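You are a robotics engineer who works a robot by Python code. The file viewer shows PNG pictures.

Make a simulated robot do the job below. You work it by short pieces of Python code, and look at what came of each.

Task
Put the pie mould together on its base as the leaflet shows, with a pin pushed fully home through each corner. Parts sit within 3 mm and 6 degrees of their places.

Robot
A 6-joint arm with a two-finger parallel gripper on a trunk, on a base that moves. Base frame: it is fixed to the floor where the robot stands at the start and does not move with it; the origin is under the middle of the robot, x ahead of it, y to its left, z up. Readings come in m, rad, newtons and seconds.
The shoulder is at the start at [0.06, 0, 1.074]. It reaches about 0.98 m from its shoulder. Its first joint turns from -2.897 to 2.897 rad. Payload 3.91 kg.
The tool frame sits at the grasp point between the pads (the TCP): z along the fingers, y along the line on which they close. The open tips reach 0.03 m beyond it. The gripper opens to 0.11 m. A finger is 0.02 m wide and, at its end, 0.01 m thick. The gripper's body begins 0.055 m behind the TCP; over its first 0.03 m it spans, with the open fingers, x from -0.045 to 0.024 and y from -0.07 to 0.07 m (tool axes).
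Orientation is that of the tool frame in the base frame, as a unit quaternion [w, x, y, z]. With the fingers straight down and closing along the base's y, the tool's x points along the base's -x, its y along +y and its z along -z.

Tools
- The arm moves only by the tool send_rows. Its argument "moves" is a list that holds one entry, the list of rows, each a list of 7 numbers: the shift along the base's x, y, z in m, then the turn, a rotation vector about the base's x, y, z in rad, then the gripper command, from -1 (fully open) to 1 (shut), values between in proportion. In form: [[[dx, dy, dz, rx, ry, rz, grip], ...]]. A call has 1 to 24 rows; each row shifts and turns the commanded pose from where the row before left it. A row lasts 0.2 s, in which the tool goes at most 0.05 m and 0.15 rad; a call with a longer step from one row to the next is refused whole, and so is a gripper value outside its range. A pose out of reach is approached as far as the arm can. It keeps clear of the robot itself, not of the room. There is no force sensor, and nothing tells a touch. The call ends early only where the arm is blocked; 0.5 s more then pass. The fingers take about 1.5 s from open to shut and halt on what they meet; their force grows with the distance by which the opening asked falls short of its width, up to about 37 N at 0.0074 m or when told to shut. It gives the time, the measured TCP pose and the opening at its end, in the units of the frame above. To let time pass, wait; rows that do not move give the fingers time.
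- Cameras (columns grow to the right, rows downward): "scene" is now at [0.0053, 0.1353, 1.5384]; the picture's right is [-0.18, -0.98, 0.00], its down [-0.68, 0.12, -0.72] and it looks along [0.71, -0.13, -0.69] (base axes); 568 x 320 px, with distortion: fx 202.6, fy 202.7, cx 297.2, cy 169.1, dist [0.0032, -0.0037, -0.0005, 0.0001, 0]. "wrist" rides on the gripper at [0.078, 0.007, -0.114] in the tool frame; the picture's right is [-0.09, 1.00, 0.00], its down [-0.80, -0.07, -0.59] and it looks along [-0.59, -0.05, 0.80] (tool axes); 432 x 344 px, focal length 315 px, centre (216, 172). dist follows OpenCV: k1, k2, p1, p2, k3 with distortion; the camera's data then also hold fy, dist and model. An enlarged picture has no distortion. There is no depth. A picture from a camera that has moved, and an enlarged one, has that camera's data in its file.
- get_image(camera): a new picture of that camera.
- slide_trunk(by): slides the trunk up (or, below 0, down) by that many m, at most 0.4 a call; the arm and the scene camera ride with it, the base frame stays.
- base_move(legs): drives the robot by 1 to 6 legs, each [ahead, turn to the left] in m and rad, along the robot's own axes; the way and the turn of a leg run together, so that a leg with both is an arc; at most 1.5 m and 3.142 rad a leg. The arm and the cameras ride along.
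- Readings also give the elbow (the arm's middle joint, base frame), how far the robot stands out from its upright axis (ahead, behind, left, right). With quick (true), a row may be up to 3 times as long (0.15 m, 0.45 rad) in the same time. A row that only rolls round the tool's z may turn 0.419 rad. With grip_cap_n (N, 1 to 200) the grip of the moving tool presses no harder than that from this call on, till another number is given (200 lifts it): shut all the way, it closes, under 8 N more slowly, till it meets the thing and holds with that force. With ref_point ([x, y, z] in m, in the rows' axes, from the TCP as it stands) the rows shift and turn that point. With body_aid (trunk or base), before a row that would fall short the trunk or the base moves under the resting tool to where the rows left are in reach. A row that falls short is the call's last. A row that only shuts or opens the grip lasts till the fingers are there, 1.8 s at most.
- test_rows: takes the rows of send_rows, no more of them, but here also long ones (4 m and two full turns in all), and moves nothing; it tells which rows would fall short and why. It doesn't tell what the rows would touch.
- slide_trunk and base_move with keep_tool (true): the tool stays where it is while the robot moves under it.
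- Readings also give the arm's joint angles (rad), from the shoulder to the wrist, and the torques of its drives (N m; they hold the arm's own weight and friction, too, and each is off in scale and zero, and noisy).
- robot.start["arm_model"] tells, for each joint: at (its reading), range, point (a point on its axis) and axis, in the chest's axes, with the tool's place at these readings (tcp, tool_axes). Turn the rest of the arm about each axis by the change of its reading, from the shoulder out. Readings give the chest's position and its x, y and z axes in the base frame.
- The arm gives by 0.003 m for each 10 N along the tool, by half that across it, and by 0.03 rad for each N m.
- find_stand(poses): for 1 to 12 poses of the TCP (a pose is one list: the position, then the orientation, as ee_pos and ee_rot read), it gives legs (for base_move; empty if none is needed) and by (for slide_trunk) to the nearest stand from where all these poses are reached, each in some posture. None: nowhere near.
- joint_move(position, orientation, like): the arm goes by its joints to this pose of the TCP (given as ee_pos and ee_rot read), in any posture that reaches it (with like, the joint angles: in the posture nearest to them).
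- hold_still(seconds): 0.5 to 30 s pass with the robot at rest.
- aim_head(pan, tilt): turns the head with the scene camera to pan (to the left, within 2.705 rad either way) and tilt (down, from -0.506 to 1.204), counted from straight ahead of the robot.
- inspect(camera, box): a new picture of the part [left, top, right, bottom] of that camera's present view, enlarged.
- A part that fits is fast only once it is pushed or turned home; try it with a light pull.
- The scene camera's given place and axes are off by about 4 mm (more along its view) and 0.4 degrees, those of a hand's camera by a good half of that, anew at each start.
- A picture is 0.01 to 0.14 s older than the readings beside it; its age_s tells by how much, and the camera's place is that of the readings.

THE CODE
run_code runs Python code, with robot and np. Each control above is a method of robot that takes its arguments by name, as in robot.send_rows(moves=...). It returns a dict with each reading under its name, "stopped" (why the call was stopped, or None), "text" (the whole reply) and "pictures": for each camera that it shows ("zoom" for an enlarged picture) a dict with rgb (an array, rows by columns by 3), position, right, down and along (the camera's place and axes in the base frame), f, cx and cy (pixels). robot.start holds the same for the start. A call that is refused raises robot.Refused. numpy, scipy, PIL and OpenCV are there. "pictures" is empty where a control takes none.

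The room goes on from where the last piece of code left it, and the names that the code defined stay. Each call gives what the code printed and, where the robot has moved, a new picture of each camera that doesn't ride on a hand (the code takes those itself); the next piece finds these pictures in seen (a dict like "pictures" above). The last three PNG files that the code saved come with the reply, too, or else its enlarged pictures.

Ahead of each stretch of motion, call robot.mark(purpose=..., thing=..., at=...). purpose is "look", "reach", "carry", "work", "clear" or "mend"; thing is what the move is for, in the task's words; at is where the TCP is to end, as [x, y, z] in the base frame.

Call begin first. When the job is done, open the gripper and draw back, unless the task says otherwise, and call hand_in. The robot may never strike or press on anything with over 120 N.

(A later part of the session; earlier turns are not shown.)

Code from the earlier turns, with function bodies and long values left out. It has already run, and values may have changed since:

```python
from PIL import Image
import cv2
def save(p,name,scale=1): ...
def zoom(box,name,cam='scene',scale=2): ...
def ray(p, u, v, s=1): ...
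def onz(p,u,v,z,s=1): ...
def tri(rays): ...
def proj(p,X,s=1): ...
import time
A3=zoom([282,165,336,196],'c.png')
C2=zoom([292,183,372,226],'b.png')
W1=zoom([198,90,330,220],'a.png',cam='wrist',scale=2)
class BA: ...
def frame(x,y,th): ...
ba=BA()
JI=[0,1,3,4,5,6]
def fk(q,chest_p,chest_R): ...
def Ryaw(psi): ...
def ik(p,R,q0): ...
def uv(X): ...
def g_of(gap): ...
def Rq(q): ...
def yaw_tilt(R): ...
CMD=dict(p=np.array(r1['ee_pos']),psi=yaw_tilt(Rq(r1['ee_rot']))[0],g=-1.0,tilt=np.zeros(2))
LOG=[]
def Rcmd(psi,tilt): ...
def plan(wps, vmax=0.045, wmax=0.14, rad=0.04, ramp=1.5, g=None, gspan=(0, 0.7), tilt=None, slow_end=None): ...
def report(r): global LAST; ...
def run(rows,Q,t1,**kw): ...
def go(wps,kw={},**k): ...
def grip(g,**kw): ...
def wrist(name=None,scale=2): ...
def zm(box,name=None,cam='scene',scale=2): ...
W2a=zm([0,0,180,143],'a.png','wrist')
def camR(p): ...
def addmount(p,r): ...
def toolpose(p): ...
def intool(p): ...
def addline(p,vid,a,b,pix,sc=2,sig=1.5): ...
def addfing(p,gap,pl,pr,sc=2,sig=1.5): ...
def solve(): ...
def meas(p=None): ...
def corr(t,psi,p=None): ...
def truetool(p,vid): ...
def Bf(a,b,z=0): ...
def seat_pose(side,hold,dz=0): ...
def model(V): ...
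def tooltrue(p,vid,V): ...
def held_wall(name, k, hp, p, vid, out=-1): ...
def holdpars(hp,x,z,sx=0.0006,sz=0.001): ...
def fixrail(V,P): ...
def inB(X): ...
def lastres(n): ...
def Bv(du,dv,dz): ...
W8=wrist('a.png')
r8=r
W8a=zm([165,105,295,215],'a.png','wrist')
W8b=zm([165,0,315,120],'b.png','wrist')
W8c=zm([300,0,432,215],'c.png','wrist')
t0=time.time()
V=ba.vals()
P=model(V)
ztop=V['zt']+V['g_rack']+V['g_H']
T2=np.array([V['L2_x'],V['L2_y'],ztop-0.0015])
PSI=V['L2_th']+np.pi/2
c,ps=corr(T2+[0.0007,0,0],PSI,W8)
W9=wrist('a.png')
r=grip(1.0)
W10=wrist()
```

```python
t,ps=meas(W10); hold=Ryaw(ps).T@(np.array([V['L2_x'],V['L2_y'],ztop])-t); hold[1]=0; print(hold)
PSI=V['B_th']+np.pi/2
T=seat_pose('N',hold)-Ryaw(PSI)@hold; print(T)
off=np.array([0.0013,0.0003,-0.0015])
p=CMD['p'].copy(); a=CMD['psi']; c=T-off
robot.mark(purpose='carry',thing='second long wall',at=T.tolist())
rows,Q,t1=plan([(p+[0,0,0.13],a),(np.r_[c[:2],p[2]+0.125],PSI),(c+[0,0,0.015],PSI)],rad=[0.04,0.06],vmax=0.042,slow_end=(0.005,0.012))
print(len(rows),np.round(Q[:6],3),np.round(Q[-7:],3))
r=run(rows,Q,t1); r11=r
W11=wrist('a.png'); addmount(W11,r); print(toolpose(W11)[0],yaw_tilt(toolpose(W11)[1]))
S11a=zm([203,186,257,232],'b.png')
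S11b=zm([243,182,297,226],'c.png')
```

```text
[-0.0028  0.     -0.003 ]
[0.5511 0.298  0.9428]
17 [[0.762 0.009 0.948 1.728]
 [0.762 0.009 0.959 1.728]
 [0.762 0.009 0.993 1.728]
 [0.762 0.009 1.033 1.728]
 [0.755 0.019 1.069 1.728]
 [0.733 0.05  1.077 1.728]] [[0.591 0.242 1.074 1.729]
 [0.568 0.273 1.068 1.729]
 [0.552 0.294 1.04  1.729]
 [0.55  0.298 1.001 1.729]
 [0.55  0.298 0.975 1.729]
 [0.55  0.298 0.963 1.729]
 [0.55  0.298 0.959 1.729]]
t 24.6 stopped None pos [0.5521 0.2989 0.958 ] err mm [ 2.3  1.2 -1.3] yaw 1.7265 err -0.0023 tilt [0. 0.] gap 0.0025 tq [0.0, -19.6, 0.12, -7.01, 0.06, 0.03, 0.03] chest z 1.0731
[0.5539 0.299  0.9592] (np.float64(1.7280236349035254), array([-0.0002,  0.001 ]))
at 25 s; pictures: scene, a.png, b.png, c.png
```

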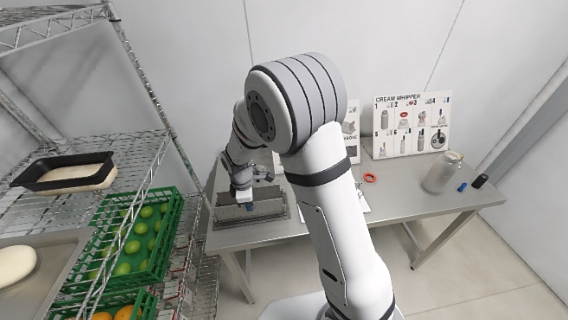

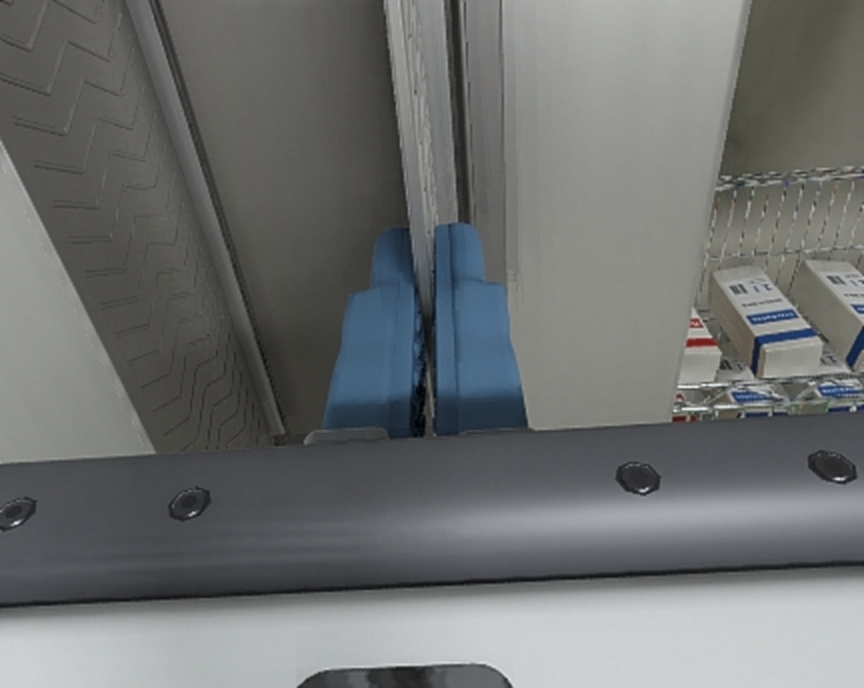

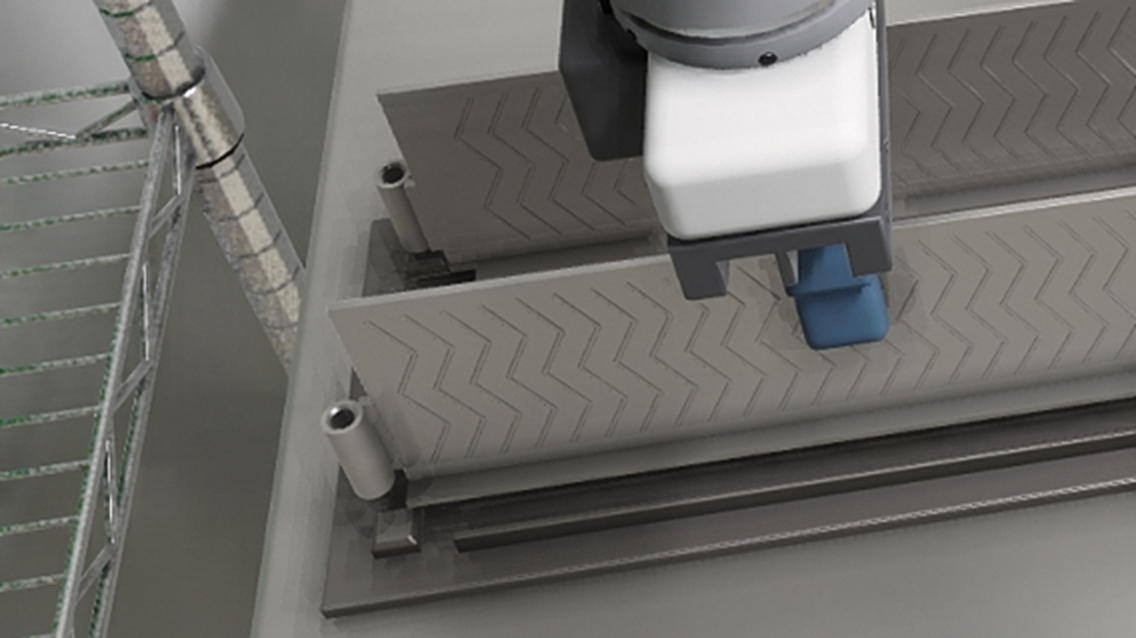

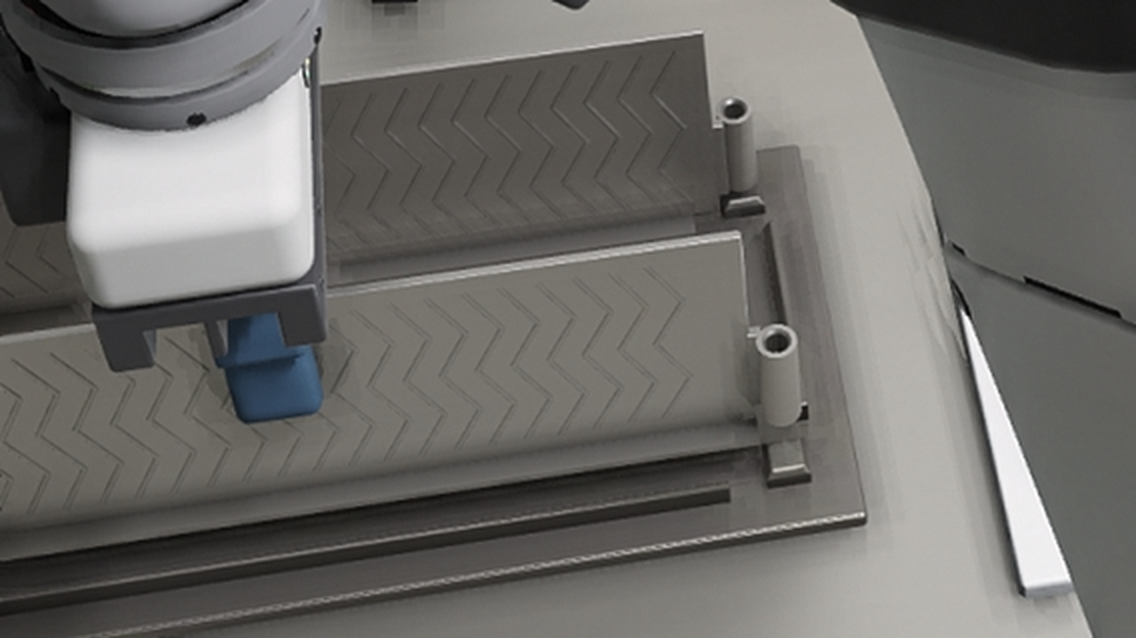

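```python
W11a=zm([150,0,290,112],'a.png','wrist')
W11b=zm([20,0,160,112],'b.png','wrist')
W11c=zm([50,120,190,232],'c.png','wrist')
def overlay(p,vid,name,lines=(),pts=(),sc=2,kind=None):
    q=ba.cam(p,vid,V,kind); im=np.array(Image.fromarray(p['rgb']).resize((p['rgb'].shape[1]*sc,p['rgb'].shape[0]*sc),Image.LANCZOS))
    for a,b in lines:
        A=P[a] if isinstance(a,str) else a; B=P[b] if isinstance(b,str) else b
        X=np.linspace(A,B,120); X=X[(X-q['position'])@q['along']>0.02]
        for u,v in proj(q,X,sc):
            if 0<=u<im.shape[1] and 0<=v<im.shape[0]: cv2.circle(im,(int(u),int(v)),1,(255,0,0),-1)
    for a in pts:
        u,v=proj(q,P[a] if isinstance(a,str) else a,sc)
        if abs(u)<5000 and abs(v)<5000: cv2.drawMarker(im,(int(u),int(v)),(255,0,0),cv2.MARKER_CROSS,9,1)
    Image.fromarray(im).save(name)
```

```text
at 25 s; pictures: a.png, b.png, c.png
```

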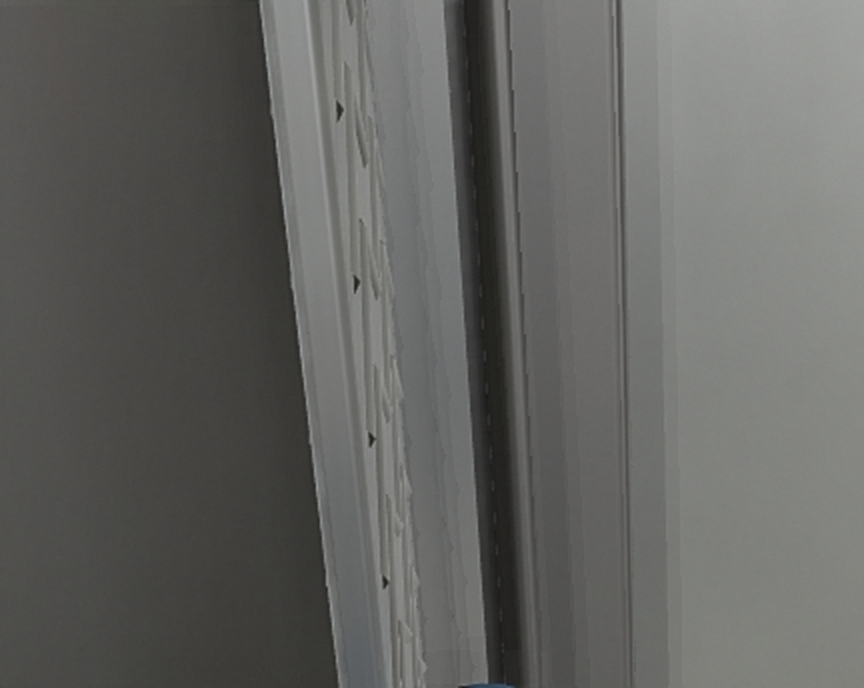

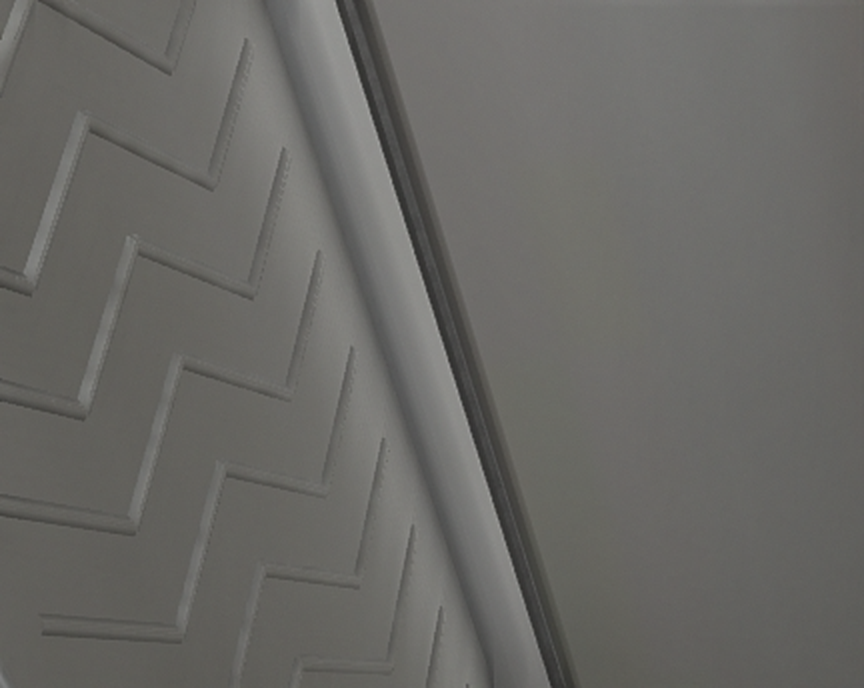

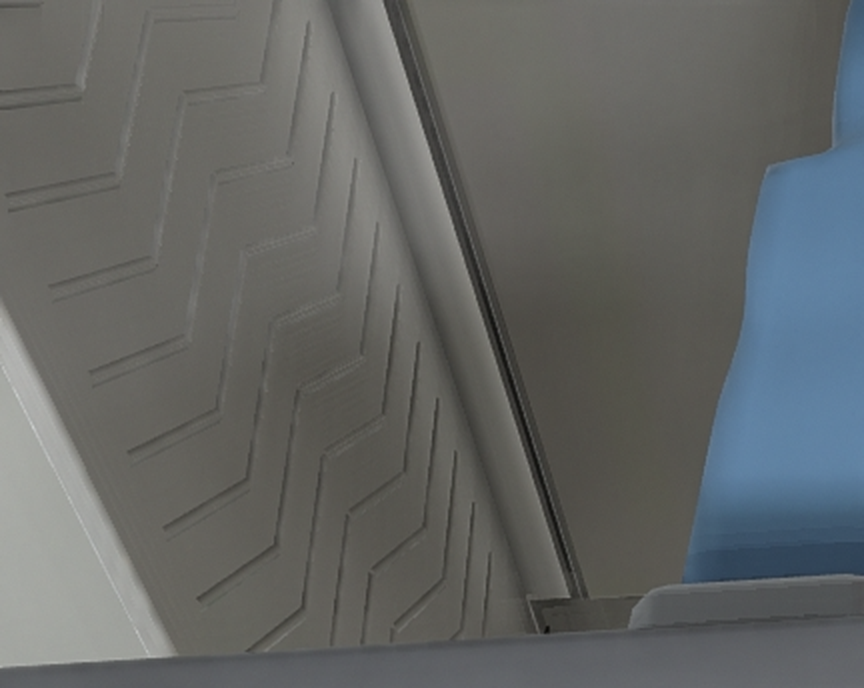

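```python
holdpars('H2',hold[0],hold[2],sx=0.001,sz=0.0015)
ba.view('W11','wrist',sp=0.001); ba.view('S11','scene',sp=0.0005)
held_wall('b','L','H2',W11,'W11',out=1)
n0=len(ba.extra)
addline(W11a,'W11','btp','btm',[(286,0),(362,688)],sig=3); addline(W11a,'W11','bfop','bfom',[(442,0),(487,680)],sig=3)
addline(W11a,'W11','lrNL','lrNR',[(464,0),(503,680)],sig=3); addline(W11a,'W11','bNL','bNR',[(619,0),(634,688)],sig=4)
addline(W11b,'W11','pFL','pFR',[(373,0),(581,688)],sig=2)
ba.add(W11c,'W11',dict(pFL=(586,596)),sig=2)
ba.add(S11a,'S11',dict(btm=(328,306),bkm=(343,415),kNLnl=(372,558),kNLnr=(419,552),bNL=(321,610)),sig=2)
ba.add(S11b,'S11',dict(btp=(739,234),bkp=(776,340),kNRnl=(769,487),kNRnr=(811,482),bNR=(866,514),bFR=(798,146),kFRnl=(723,217),kFRnr=(765,213)),sig=2)
ba.solve(False); V=ba.vals(); P=model(V); ba.show(['B_','H2','W11','S11'])
for k in ['bbp','bbm','bkp','bkm']: print(k,inB(P[k]))
lastres(3); print([np.round(f(V,P),1).tolist() for f in ba.extra[n0:]])
print(tooltrue(W11,'W11',V)[0],r11['ee_pos'],CMD['p'])
```

```text
B_x=0.5920±0.0003; B_y=0.3073±0.0004; B_th=0.1576±0.0010; H2_x=-0.0023±0.0006; H2_y=-0.0001±0.0001; H2_z=-0.0022±0.0009; H2_rx=-0.0026±0.0027; H2_ry=-0.0008±0.0030; H2_rz=0.0002±0.0020; W11_tx=-0.0010±0.0004; W11_rx=-0.0001±0.0005; W11_ty=-0.0002±0.0006; W11_ry=0.0001±0.0005; W11_tz=-0.0008±0.0006; W11_rz=0.0002±0.0005; S11_tx=-0.0000±0.0004; S11_rx=-0.0001±0.0004; S11_ty=-0.0001±0.0004; S11_ry=-0.0001±0.0004; S11_tz=0.0001±0.0004; S11_rz=-0.0000±0.0005
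bbp [ -40.1808 -119.4701   14.3638]
bbm [-40.1015 119.61    14.5445]
bkp [ -44.3171 -126.3336   54.7248]
bkm [-44.2332 126.4153  54.9158]
W11 {'pFL': [5.6, -0.6]}
S11 {'btm': [-0.8, 0.7], 'bkm': [-1.4, 0.4], 'kNLnl': [2.4, 0.9], 'kNLnr': [0.1, -0.1], 'bNL': [-1.0, -1.3]}
S11 {'btp': [1.0, -0.4], 'bkp': [0.7, -1.0], 'kNRnl': [-0.5, 1.1], 'kNRnr': [0.3, -0.6], 'bNR': [-0.8, -0.0], 'bFR': [-1.6, -2.2], 'kFRnl': [2.6, 1.9], 'kFRnr': [0.1, 0.2]}
[[0.7, 0.2], [-0.5, -0.4], [-0.3, -1.0], [0.5, 1.0], [0.7, 0.3]]
[0.553  0.2988 0.9583] [0.5521, 0.2989, 0.958] [0.5498 0.2977 0.9593]
at 25 s; pictures: none, as the robot has not moved
```

```python
p=CMD['p'].copy(); a=CMD['psi']
r=go([(p+Bv(-1.1,0.2,-4),a),(p+Bv(-1.1,0.2,-15.2),a)],vmax=0.005,rad=0.002,ramp=1)
W12=wrist(); addmount(W12,r); r12=r; print(toolpose(W12)[0],yaw_tilt(toolpose(W12)[1]),r['joint angles'])
W12a=zm([150,0,290,112],'a.png','wrist')
S12a=zm([203,186,257,232],'b.png')
S12b=zm([243,182,297,226],'c.png')
```

```text
5 rows
t 26.1 stopped None pos [0.5514 0.2988 0.9426] err mm [ 2.7  1.1 -1.5] yaw 1.7265 err -0.0023 tilt [-0.0041 -0.0017] gap 0.0025 tq [0.01, -18.4, 0.09, -6.59, -0.16, 0.07, 0.07] chest z 1.073
[0.5529 0.2995 0.9424] (np.float64(1.7279063919822961), array([-0.0029, -0.0005])) [-0.508, 0.445, 0.0, 2.044, -0.005, 0.656, -1.061]
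at 26 s; pictures: scene, a.png, b.png, c.png
```

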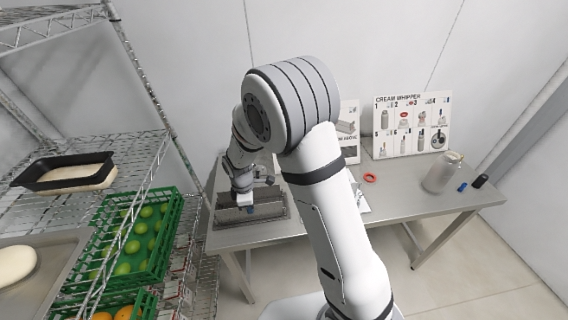

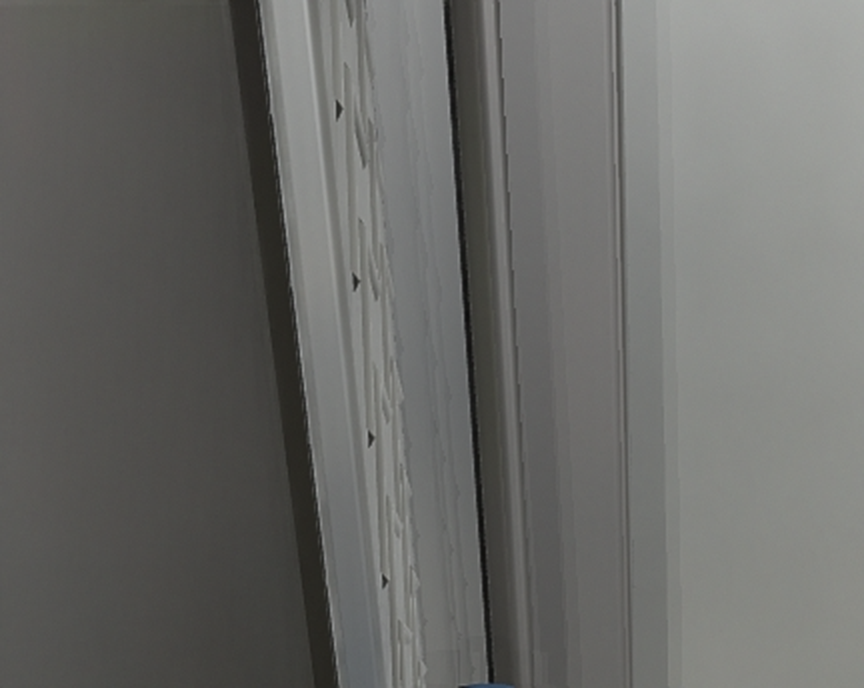

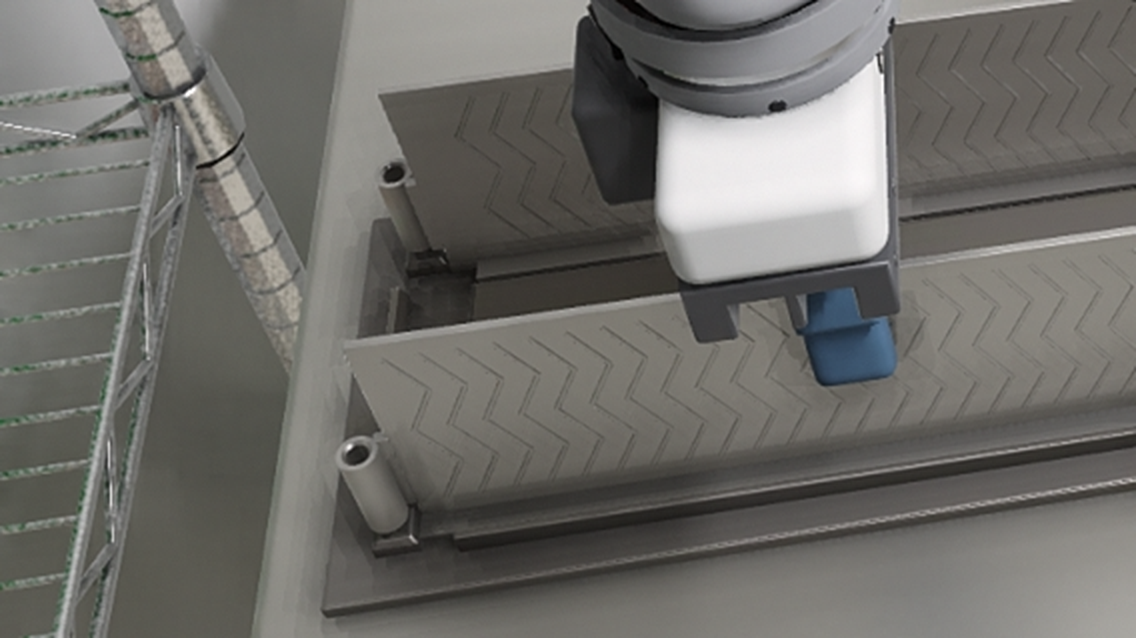

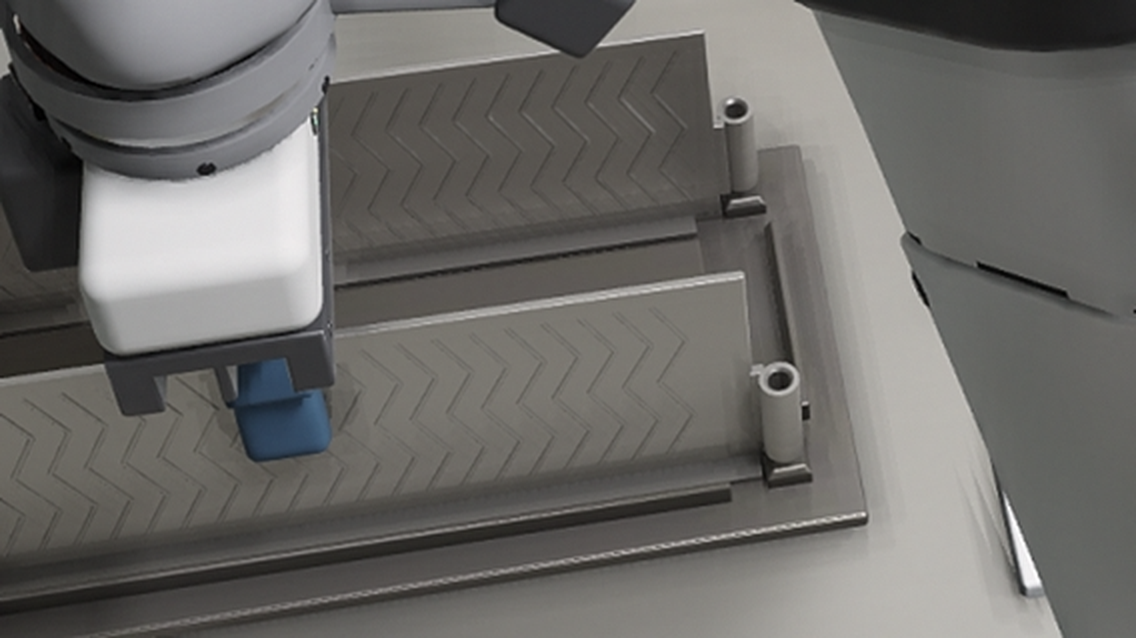

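```python
for obs in [[(A3,'S0',(135,283)),(C2,'S1',(301,266))],[(A3,'S0',(428,209)),(C2,'S1',(532,232)),(W2a,'W2',(103,214))],[(A3,'S0',(711,139)),(C2,'S1',(756,197)),(W1,'W1',(584,289)),(W2a,'W2',(271,600))],[(A3,'S0',(985,71)),(C2,'S1',(977,164)),(W1,'W1',(323,308))]]:
    X,e=tri([ray(ba.cam(p_,v_),*uv_,2) for p_,v_,uv_ in obs]); print(X,np.round(np.array(e)*1000,1))
print([P[f'h{i}'] for i in (1,2,3,4)])
OFF=np.array([0.0021,0.0006,-0.0011])
ztop=V['zt']+V['g_rack']+V['g_H']
T3=np.array([V['E1_x'],V['E1_y'],ztop-0.001]); PSI=V['E1_th']+np.pi/2
p=CMD['p'].copy(); a=CMD['psi']
robot.mark(purpose='clear',thing='second long wall',at=(p+[0,0,0.07]).tolist())
grip(g_of(0.035))
robot.mark(purpose='reach',thing='first end wall',at=T3.tolist())
r=go([(p+[0,0,0.09],a),(T3-OFF+[0,0,0.075],PSI)],rad=0.045)
W13=wrist('a.png'); addmount(W13,r); r13=r; print(toolpose(W13)[0],yaw_tilt(toolpose(W13)[1]))
S13=zm([206,180,296,232],'b.png')
```

```text
[0.5603 0.071  0.955 ] [0.2 0.2]
[0.5703 0.0114 0.9544] [0.2 0.2 0.2]
[ 0.5798 -0.0479  0.9545] [0.2 0.1 0.2 0.3]
[ 0.5889 -0.1074  0.9548] [0.3 0.2 0.2]
[array([0.5609, 0.0692, 0.9117]), array([0.5703, 0.0098, 0.9117]), array([ 0.5797, -0.0497,  0.9117]), array([ 0.5891, -0.1091,  0.9117])]
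t 26.9 stopped None pos [0.5514 0.2988 0.9423] err mm [ 2.7  1.1 -1.8] yaw 1.7265 err -0.0023 tilt [-0.0041 -0.0017] gap 0.0348 tq [0.32, -18.76, 0.07, -6.08, 0.07, 0.05, -0.03] chest z 1.0731
9 rows
t 29.2 stopped None pos [0.6252 0.0559 1.0229] err mm [ 2.6 -2.5 -1.5] yaw 1.7265 err 0.0016 tilt [-0.0013 -0.0015] gap 0.0348 tq [-0.22, -15.7, 0.25, -6.84, -0.06, 0.0, 0.05] chest z 1.0731
[0.6263 0.0564 1.0239] (np.float64(1.7275530610334482), array([-0.0017,  0.0006]))
at 29 s; pictures: scene, a.png, b.png
```

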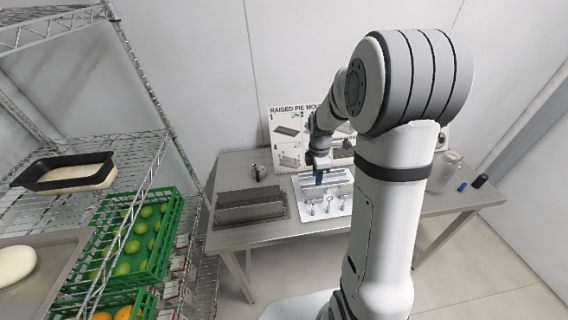

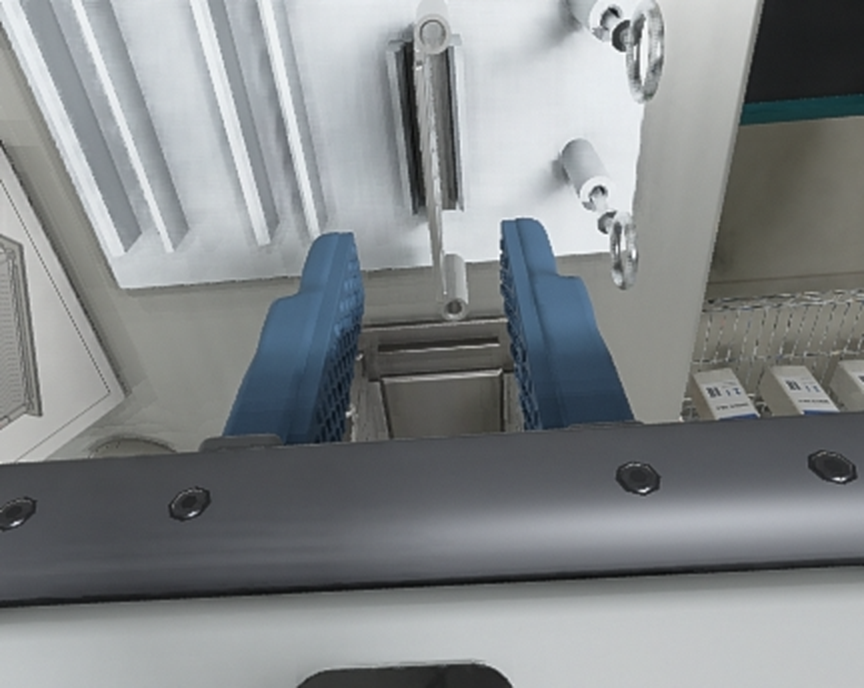

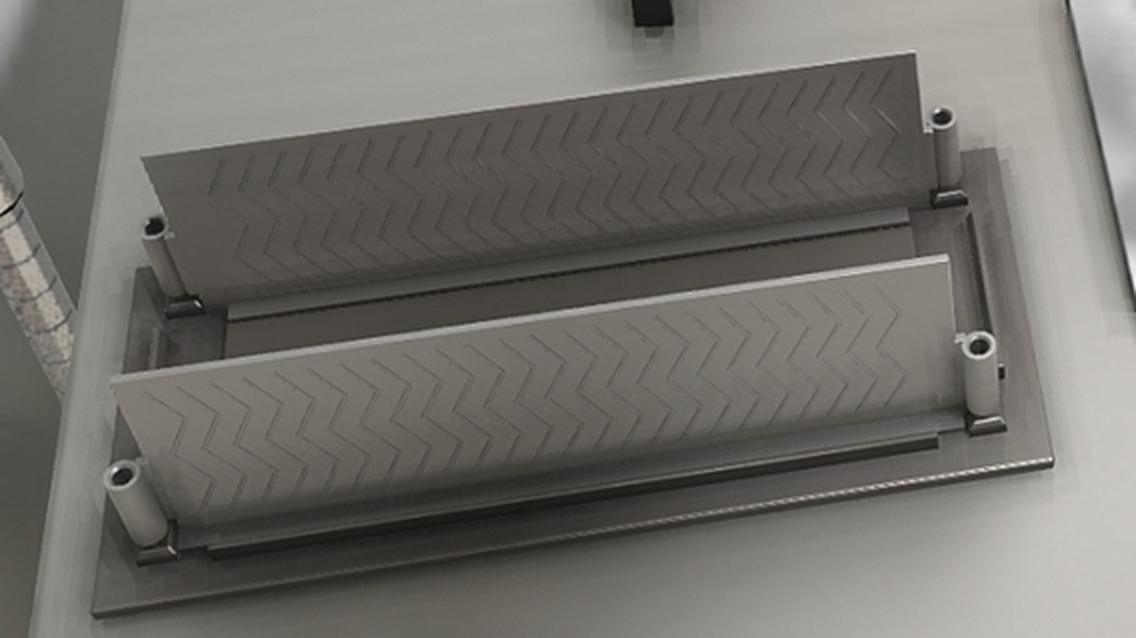

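```python
W13a=zm([165,0,275,88],'a.png','wrist')
W13b=zm([170,110,290,215],'b.png','wrist')
W13c=zm([255,0,375,150],'c.png','wrist')
```

```text
at 29 s; pictures: a.png, b.png, c.png
```

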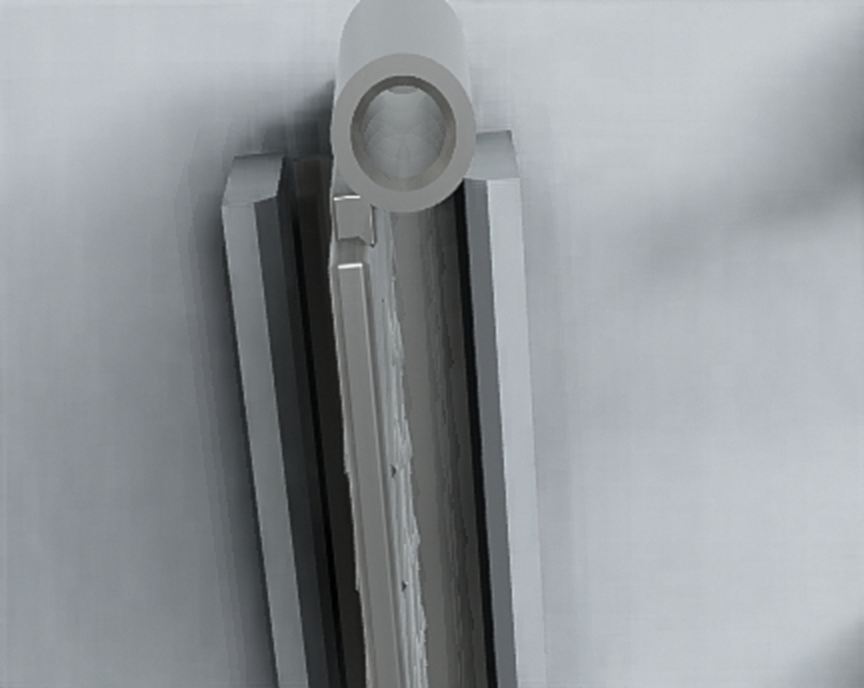

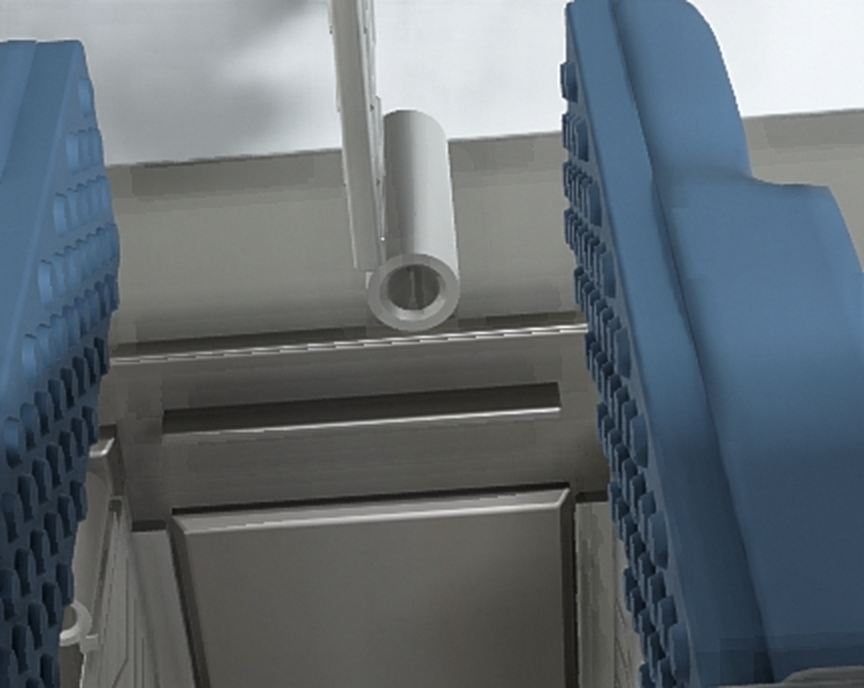

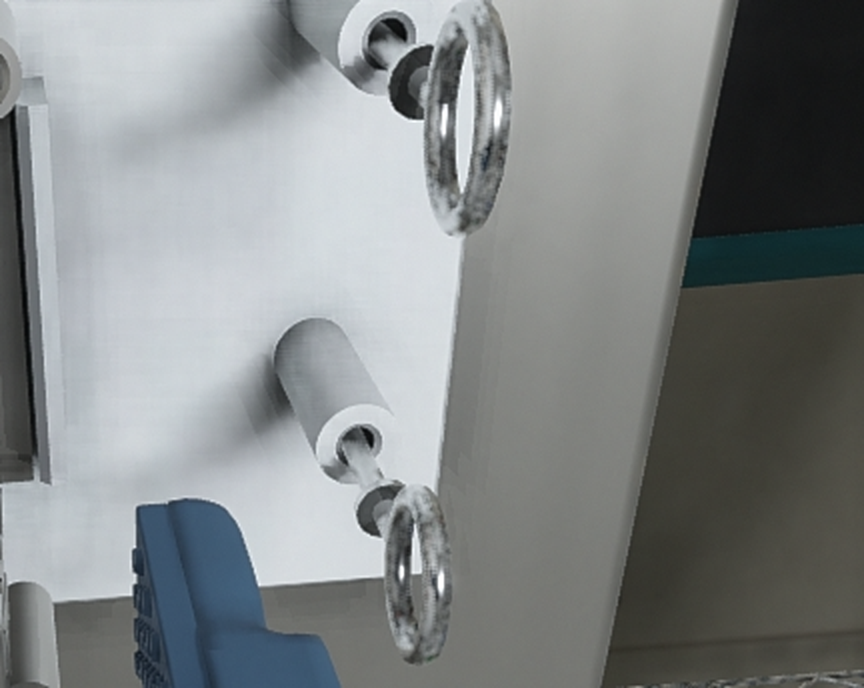

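```python
ba.view('W13','wrist',sp=0.0007)
ba.add(W13a,'W13',dict(E1kr=(403,132),E1tr=(350,264)),sig=2)
ba.add(W13b,'W13',dict(E1kl=(414,291),E1tl=(367,268),pFR=(186,532),pNR=(556,504)),sig=2)
ba.add(W13c,'W13',dict(h2=(389,41),h1=(358,443)),sig=2)
ba.solve(False); V=ba.vals(); P=model(V); ba.show(['wrist','B_','E1','E2','W13','g_E','g_H','g_off','g_gap','zt']); lastres(3)
tt,Rt=tooltrue(W13,'W13',V); print(tt,tt-CMD['p'])
ztop=V['zt']+V['g_rack']+V['g_H']
T3=np.array([V['E1_x'],V['E1_y'],ztop-0.001]); PSI=V['E1_th']+np.pi/2
e=0.5*(tt-CMD['p'])+0.5*OFF
r=go([(T3-e,PSI-0.001)],g=g_of(0.02),vmax=0.03)
W14=wrist('a.png'); addmount(W14,r); r14=r; print(T3,toolpose(W14)[0],yaw_tilt(toolpose(W14)[1]))
W14a=zm([150,0,290,112],'b.png','wrist')
```

```text
wrist_tx=0.0000±0.0002; wrist_rx=-0.0021±0.0011; wrist_ty=-0.0012±0.0005; wrist_ry=0.0021±0.0009; wrist_tz=0.0005±0.0007; wrist_rz=-0.0020±0.0010; zt=0.8635±0.0010; g_H=0.0796±0.0003; g_Ek=0.0461±0.0001; g_gap=0.0069±0.0001; g_off=0.0043±0.0001; g_Ekz=0.0744±0.0003; B_x=0.5921±0.0003; B_y=0.3073±0.0004; B_th=0.1578±0.0010; E1_x=0.6249±0.0003; E1_y=0.0591±0.0002; E1_th=0.1559±0.0019; E1_lean=0.0001±0.0030; E2_x=0.6468±0.0004; E2_y=-0.0795±0.0003; E2_th=0.1538±0.0029; E2_lean=0.0001±0.0030; W13_tx=-0.0008±0.0003; W13_rx=0.0000±0.0005; W13_ty=-0.0003±0.0004; W13_ry=0.0001±0.0005; W13_tz=0.0004±0.0004; W13_rz=-0.0001±0.0005
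W13 {'E1kr': [0.3, 2.1], 'E1tr': [1.0, -4.3]}
W13 {'E1kl': [-2.6, 1.2], 'E1tl': [1.5, 0.5], 'pFR': [-1.4, -1.5], 'pNR': [1.6, 1.2]}
W13 {'h2': [-1.0, -0.7], 'h1': [0.0, 1.2]}
[0.6255 0.0561 1.0243] [ 0.0028 -0.0023 -0.0001]
5 rows
t 30.8 stopped None pos [0.6262 0.0612 0.9464] err mm [ 3.8  1.3 -2.5] yaw 1.7293 err 0.0037 tilt [-0.0015  0.0013] gap 0.0199 tq [0.06, -17.57, -0.02, -6.69, 0.07, 0.08, 0.02] chest z 1.0731
[0.6249 0.0591 0.9483] [0.6257 0.0616 0.948 ] (np.float64(1.728434935440448), array([-0.0032,  0.0037]))
at 31 s; pictures: scene, a.png, b.png
```

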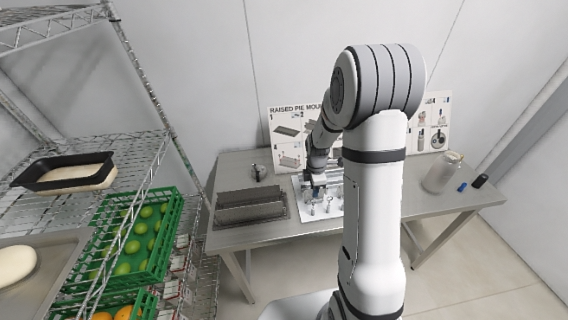

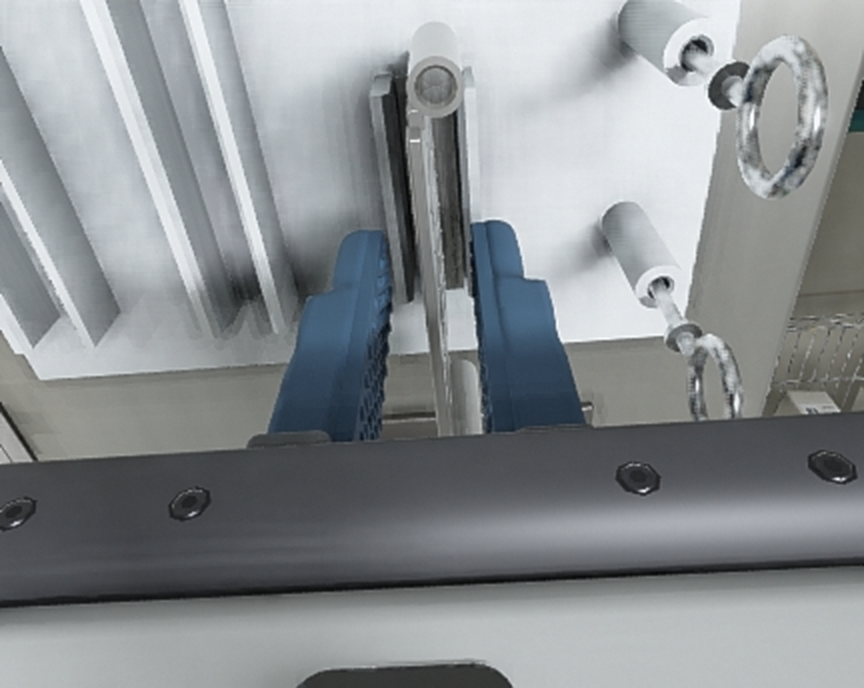

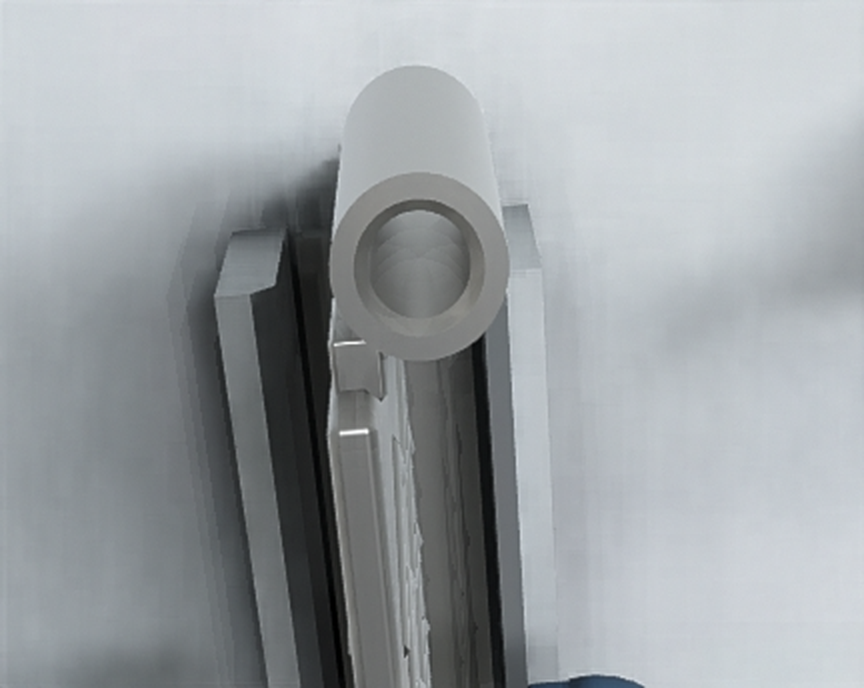

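```python
cp=np.mean([r_['chest position'] for c,r_ in LOG],0); print(cp, LOG[-1][1]['chest axes'])
prev=None
for c,r_ in LOG:
    qc,_=ik(c['p'],Ryaw(c['psi']),r_['joint angles'])
    qm=np.array(r_['joint angles'])
    f=fk(qm,np.array(r_['chest position']),np.array(r_['chest axes']).T)[0]
    print(r_['time'],'dq_cmd',np.round((qc-prev)[JI]*1000,0) if prev is not None else '','qerr',np.round((qm-qc)[JI]*1000,1),'pos err',np.round((r_['ee_pos']-c['p'])*1000,1),'fk-ee',np.round((f-r_['ee_pos'])*1000,1),'ch',r_['chest position'],r_['chest axes'][0],r_['robot x, y, heading'])
    prev=qc
```

```text
[0.1286 0.0058 1.0731] [[0.9881, 0.1539, -0.0002], [-0.1539, 0.9881, 0.0], [0.0002, 0.0, 1.0]]
4.5 dq_cmd  qerr [-0.   8.4 -8.6 -1.8 -2.5 -2.1] pos err [ 2.3  0.  -1.7] fk-ee [ 0.9 -0.1 -0.6] ch [0.1286, 0.0058, 1.0731] [0.9881, 0.1539, -0.0002] [0.1271, 0.0069, 0.156]
6.1 dq_cmd [  -2.  161.  103.   -0. -264.    1.] qerr [-1.5  6.6 -8.8 -2.8  5.5  1.9] pos err [ 1.   0.5 -1.2] fk-ee [ 0.4  0.1 -0.6] ch [0.1285, 0.0057, 1.0731] [0.9881, 0.154, -0.0002] [0.1271, 0.0069, 0.156]
6.8 dq_cmd [ 0. -0.  0. -0.  0.  0.] qerr [-1.5  7.6 -8.8 -1.8  3.5  1.9] pos err [ 1.2  0.6 -1.4] fk-ee [ 0.6  0.1 -0.9] ch [0.1286, 0.0057, 1.0731] [0.9881, 0.154, -0.0002] [0.1271, 0.0069, 0.156]
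11.9 dq_cmd [ -618.   -88.  -170.     1.   259. -2229.] qerr [ 5.6  5.9 -2.4 -0.7 -5.1 -4.3] pos err [ 2.1  1.1 -1.9] fk-ee [ 0.7 -2.3 -1.4] ch [0.1287, 0.0059, 1.0731] [0.9881, 0.154, -0.0003] [0.1271, 0.0069, 0.156]
13.4 dq_cmd [  -3.  116.   80.    0. -195. -292.] qerr [ 2.3  3.1  0.1  1.2 -5.8 -3.9] pos err [-0.1 -0.2 -2. ] fk-ee [ 0.8  0.2 -0.5] ch [0.1286, 0.0058, 1.0731] [0.9881, 0.154, -0.0002] [0.1271, 0.0069, 0.156]
14.8 dq_cmd [  2.  25.   2.   0. -26.  -2.] qerr [ 2.3  6.5 -7.5  2.2  3.4 -6.8] pos err [ 1.6  0.5 -1.7] fk-ee [-0.2  0.1 -0.6] ch [0.1286, 0.0059, 1.073] [0.9881, 0.1539, -0.0002] [0.1271, 0.0069, 0.156]
15.5 dq_cmd [ 0.  0. -0.  0.  0. -0.] qerr [ 0.3  2.5 -1.5 -3.8 -5.6  0.2] pos err [ 1.6  0.6 -1.9] fk-ee [-0.5 -0.1  0.2] ch [0.1286, 0.0058, 1.0731] [0.9881, 0.1539, -0.0002] [0.1271, 0.0069, 0.156]
18.3 dq_cmd [ 598.  -52. -235.   -1.  287. -600.] qerr [ 1.1  6.6 -7.8  0.2 -2.5 -1.1] pos err [ 2.5  1.3 -1.2] fk-ee [ 0.  -1.6 -0.9] ch [0.1285, 0.0058, 1.0731] [0.9881, 0.1539, -0.0001] [0.1271, 0.0069, 0.156]
20.3 dq_cmd [   1.  125.   88.   -0. -213.   -1.] qerr [ 4.2  6.2 -8.7  0.2  0.8 -3.1] pos err [ 1.5 -1.9 -2.8] fk-ee [ 0.6 -0.3  0.9] ch [0.1286, 0.0057, 1.0731] [0.9881, 0.1539, -0.0002] [0.1271, 0.0069, 0.156]
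20.9 dq_cmd [-0. -0.  0. -0. -0.  0.] qerr [ 4.2  8.2 -8.7  0.2  0.8 -3.1] pos err [ 1.8 -1.9 -3. ] fk-ee [ 0.  -0.3 -0.1] ch [0.1286, 0.0057, 1.0731] [0.9881, 0.1539, -0.0002] [0.1271, 0.0069, 0.156]
24.6 dq_cmd [-674. -239.  395.    1. -156.  671.] qerr [ 5.7  8.2 -7.3 -1.  -2.4 -2.5] pos err [ 2.3  1.2 -1.3] fk-ee [ 1.3 -1.3 -1.3] ch [0.1287, 0.0058, 1.0731] [0.9881, 0.1539, -0.0003] [0.1271, 0.0069, 0.156]
26.1 dq_cmd [ -2.  27.  12.   0. -38.   1.] qerr [ 3.3  7.6 -7.9 -6.1  2.7  3. ] pos err [ 2.7  1.1 -1.5] fk-ee [-0.2 -1.1 -0.9] ch [0.1286, 0.006, 1.073] [0.9881, 0.1539, -0.0003] [0.1271, 0.0069, 0.156]
26.9 dq_cmd [-0. -0.  0. -0. -0.  0.] qerr [ 3.3  7.6 -7.9 -6.1  0.7  3. ] pos err [ 2.7  1.1 -1.8] fk-ee [ 0.1 -1.  -0.4] ch [0.1285, 0.0058, 1.0731] [0.9881, 0.1539, -0.0001] [0.1271, 0.0069, 0.156]
29.2 dq_cmd [ 565. -181.    3.   -1.  178. -560.] qerr [ 7.1  7.2 -7.9 -2.  -0.  -7.6] pos err [ 2.6 -2.5 -1.5] fk-ee [ 0.2 -0.5 -0.1] ch [0.1285, 0.0056, 1.0731] [0.9881, 0.1539, -0.0001] [0.1271, 0.0069, 0.156]
30.8 dq_cmd [  -4.  133.   63.    0. -196.    3.] qerr [ -1.4  10.5 -13.   -5.    5.8   1.6] pos err [ 3.8  1.3 -2.5] fk-ee [-0.7 -0.7  0.4] ch [0.1286, 0.0057, 1.0731] [0.9881, 0.1539, -0.0002] [0.1271, 0.0069, 0.156]
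at 31 s; pictures: none, as the robot has not moved
```

```python
W14b=zm([290,0,432,215],None,'wrist')
r=grip(1.0); r15=r
W15=wrist(); addmount(W15,r); print(toolpose(W15)[0],yaw_tilt(toolpose(W15)[1]))
W15a=zm([150,0,290,112],'a.png','wrist')
W15b=zm([290,0,432,215],'b.png','wrist')
```

```text
t 31.4 stopped None pos [0.6259 0.0608 0.948 ] err mm [ 3.5  0.9 -0.9] yaw 1.7293 err 0.0037 tilt [-0.0015  0.0013] gap 0.0026 tq [0.26, -16.35, -0.01, -5.93, 0.03, 0.01, -0.01] chest z 1.0731
[0.6247 0.0616 0.9492] (np.float64(1.7299969673807887), array([-0.0038,  0.0036]))
at 31 s; pictures: scene, a.png, b.png
```

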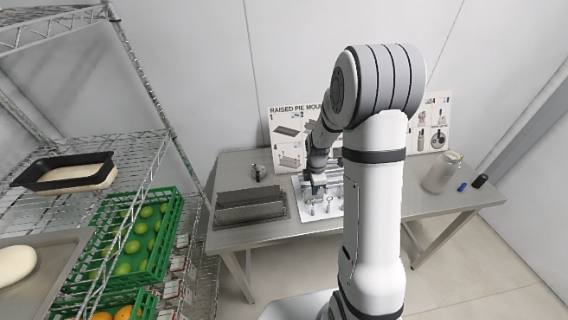

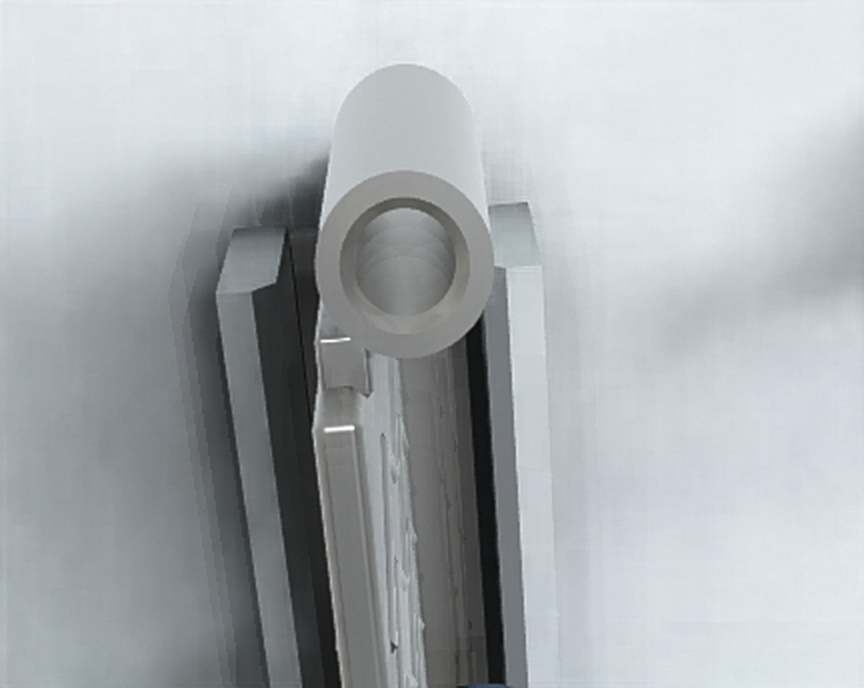

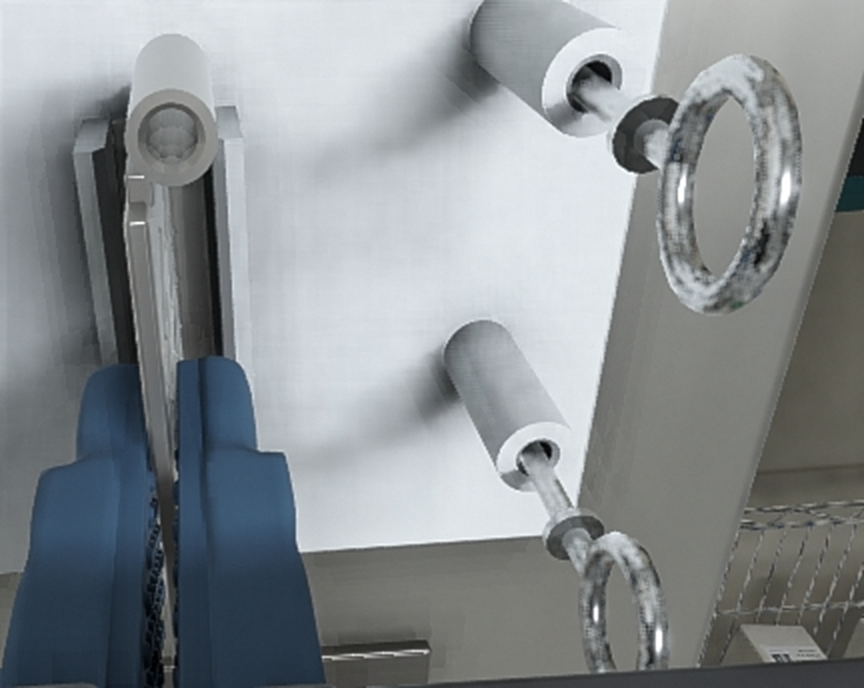

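```python
ba.view('W15','wrist',sp=0.0007)
holdpars('H3',0.0025,-0.001,sx=0.003,sz=0.003)
held_wall('c15','E','H3',W15,'W15',out=1)
ba.add(W15a,'W15',dict(c15kp=(405,264),c15tp=(340,426)),sig=2)
addline(W15a,'W15','c15tp','c15tm',[(359,688)],sig=2)
ba.add(W15b,'W15',dict(h2=(594,85),h1=(537,455)),sig=2)
ba.extra.append(lambda V,P: np.r_[(P['c15kp']-P['E1kr'])[1:]/0.0004,(P['c15km']-P['E1kl'])[2]/0.0004])
ba.solve(False); V=ba.vals(); P=model(V); ba.show(['H3','W15']); lastres(2)
hold=np.array([V['H3_x'],V['H3_y'],V['H3_z']])
PSI=V['B_th']+V['H3_rz']
T=seat_pose('L',hold)-Ryaw(PSI)@hold; print(T,PSI)
OFF=np.array([0.0022,0.0010,-0.0010])
p=CMD['p'].copy(); a=CMD['psi']; c=T-OFF+Bv(0,12,0)
robot.mark(purpose='carry',thing='first end wall',at=T.tolist())
rows,Q,t1=plan([(p+[0,0,0.12],a),(np.r_[c[:2],p[2]+0.115],PSI),(c+[0,0,0.013],PSI)],rad=[0.04,0.04],vmax=0.042,wmax=0.145,slow_end=(0.01,0.012))
print(len(rows),np.round(Q[:6],3),np.round(Q[-9:],3))
print(robot.test_rows(moves=[rows])['text'])
```

```text
W15_tx=0.0008±0.0004; W15_rx=0.0000±0.0005; W15_ty=-0.0000±0.0004; W15_ry=-0.0000±0.0005; W15_tz=-0.0004±0.0006; W15_rz=-0.0000±0.0005; H3_x=0.0023±0.0003; H3_y=-0.0000±0.0001; H3_z=-0.0008±0.0009; H3_rx=-0.0002±0.0030; H3_ry=-0.0000±0.0034; H3_rz=0.0019±0.0028
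W15 {'c15kp': [-1.4, 2.8], 'c15tp': [-1.8, -2.9]}
W15 {'h2': [-0.6, -1.0], 'h1': [-0.3, 2.1]}
[0.5751 0.4282 0.9455] 0.15980984497419196
19 [[0.622 0.06  0.949 1.726]
 [0.622 0.06  0.96  1.726]
 [0.622 0.06  0.995 1.726]
 [0.622 0.06  1.035 1.725]
 [0.619 0.081 1.066 1.637]
 [0.615 0.115 1.068 1.498]] [[0.588 0.317 1.066 0.664]
 [0.583 0.351 1.065 0.525]
 [0.578 0.384 1.065 0.386]
 [0.574 0.418 1.061 0.247]
 [0.571 0.439 1.03  0.161]
 [0.571 0.439 0.993 0.16 ]
 [0.571 0.439 0.973 0.16 ]
 [0.571 0.439 0.963 0.16 ]
 [0.571 0.439 0.959 0.16 ]]
every row is in reach
at 31 s; pictures: scene
```

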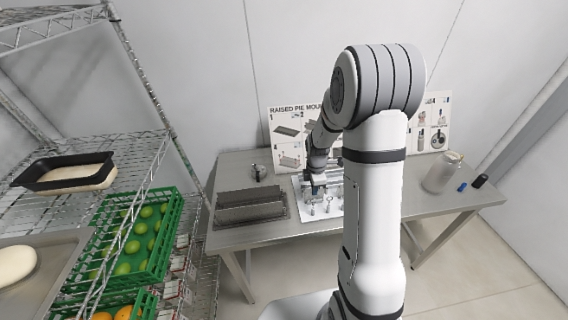

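```python
r=run(rows,Q,t1); r16=r
W16=wrist('a.png'); addmount(W16,r); print(toolpose(W16)[0],yaw_tilt(toolpose(W16)[1]))
S16=zm([192,180,252,232],'b.png')
W16a=zm([110,0,290,143],'c.png','wrist')
```

```text
t 35.5 stopped None pos [0.5731 0.4395 0.9576] err mm [ 2.1  0.5 -1.9] yaw 0.1641 err 0.0043 tilt [-0.0041  0.0017] gap 0.0024 tq [-0.39, -23.99, 0.23, -8.01, 0.03, 0.09, 0.07] chest z 1.0731
[0.5733 0.4406 0.9581] (np.float64(0.1633687798556275), array([-0.0033,  0.003 ]))
at 36 s; pictures: scene, a.png, b.png, c.png
```

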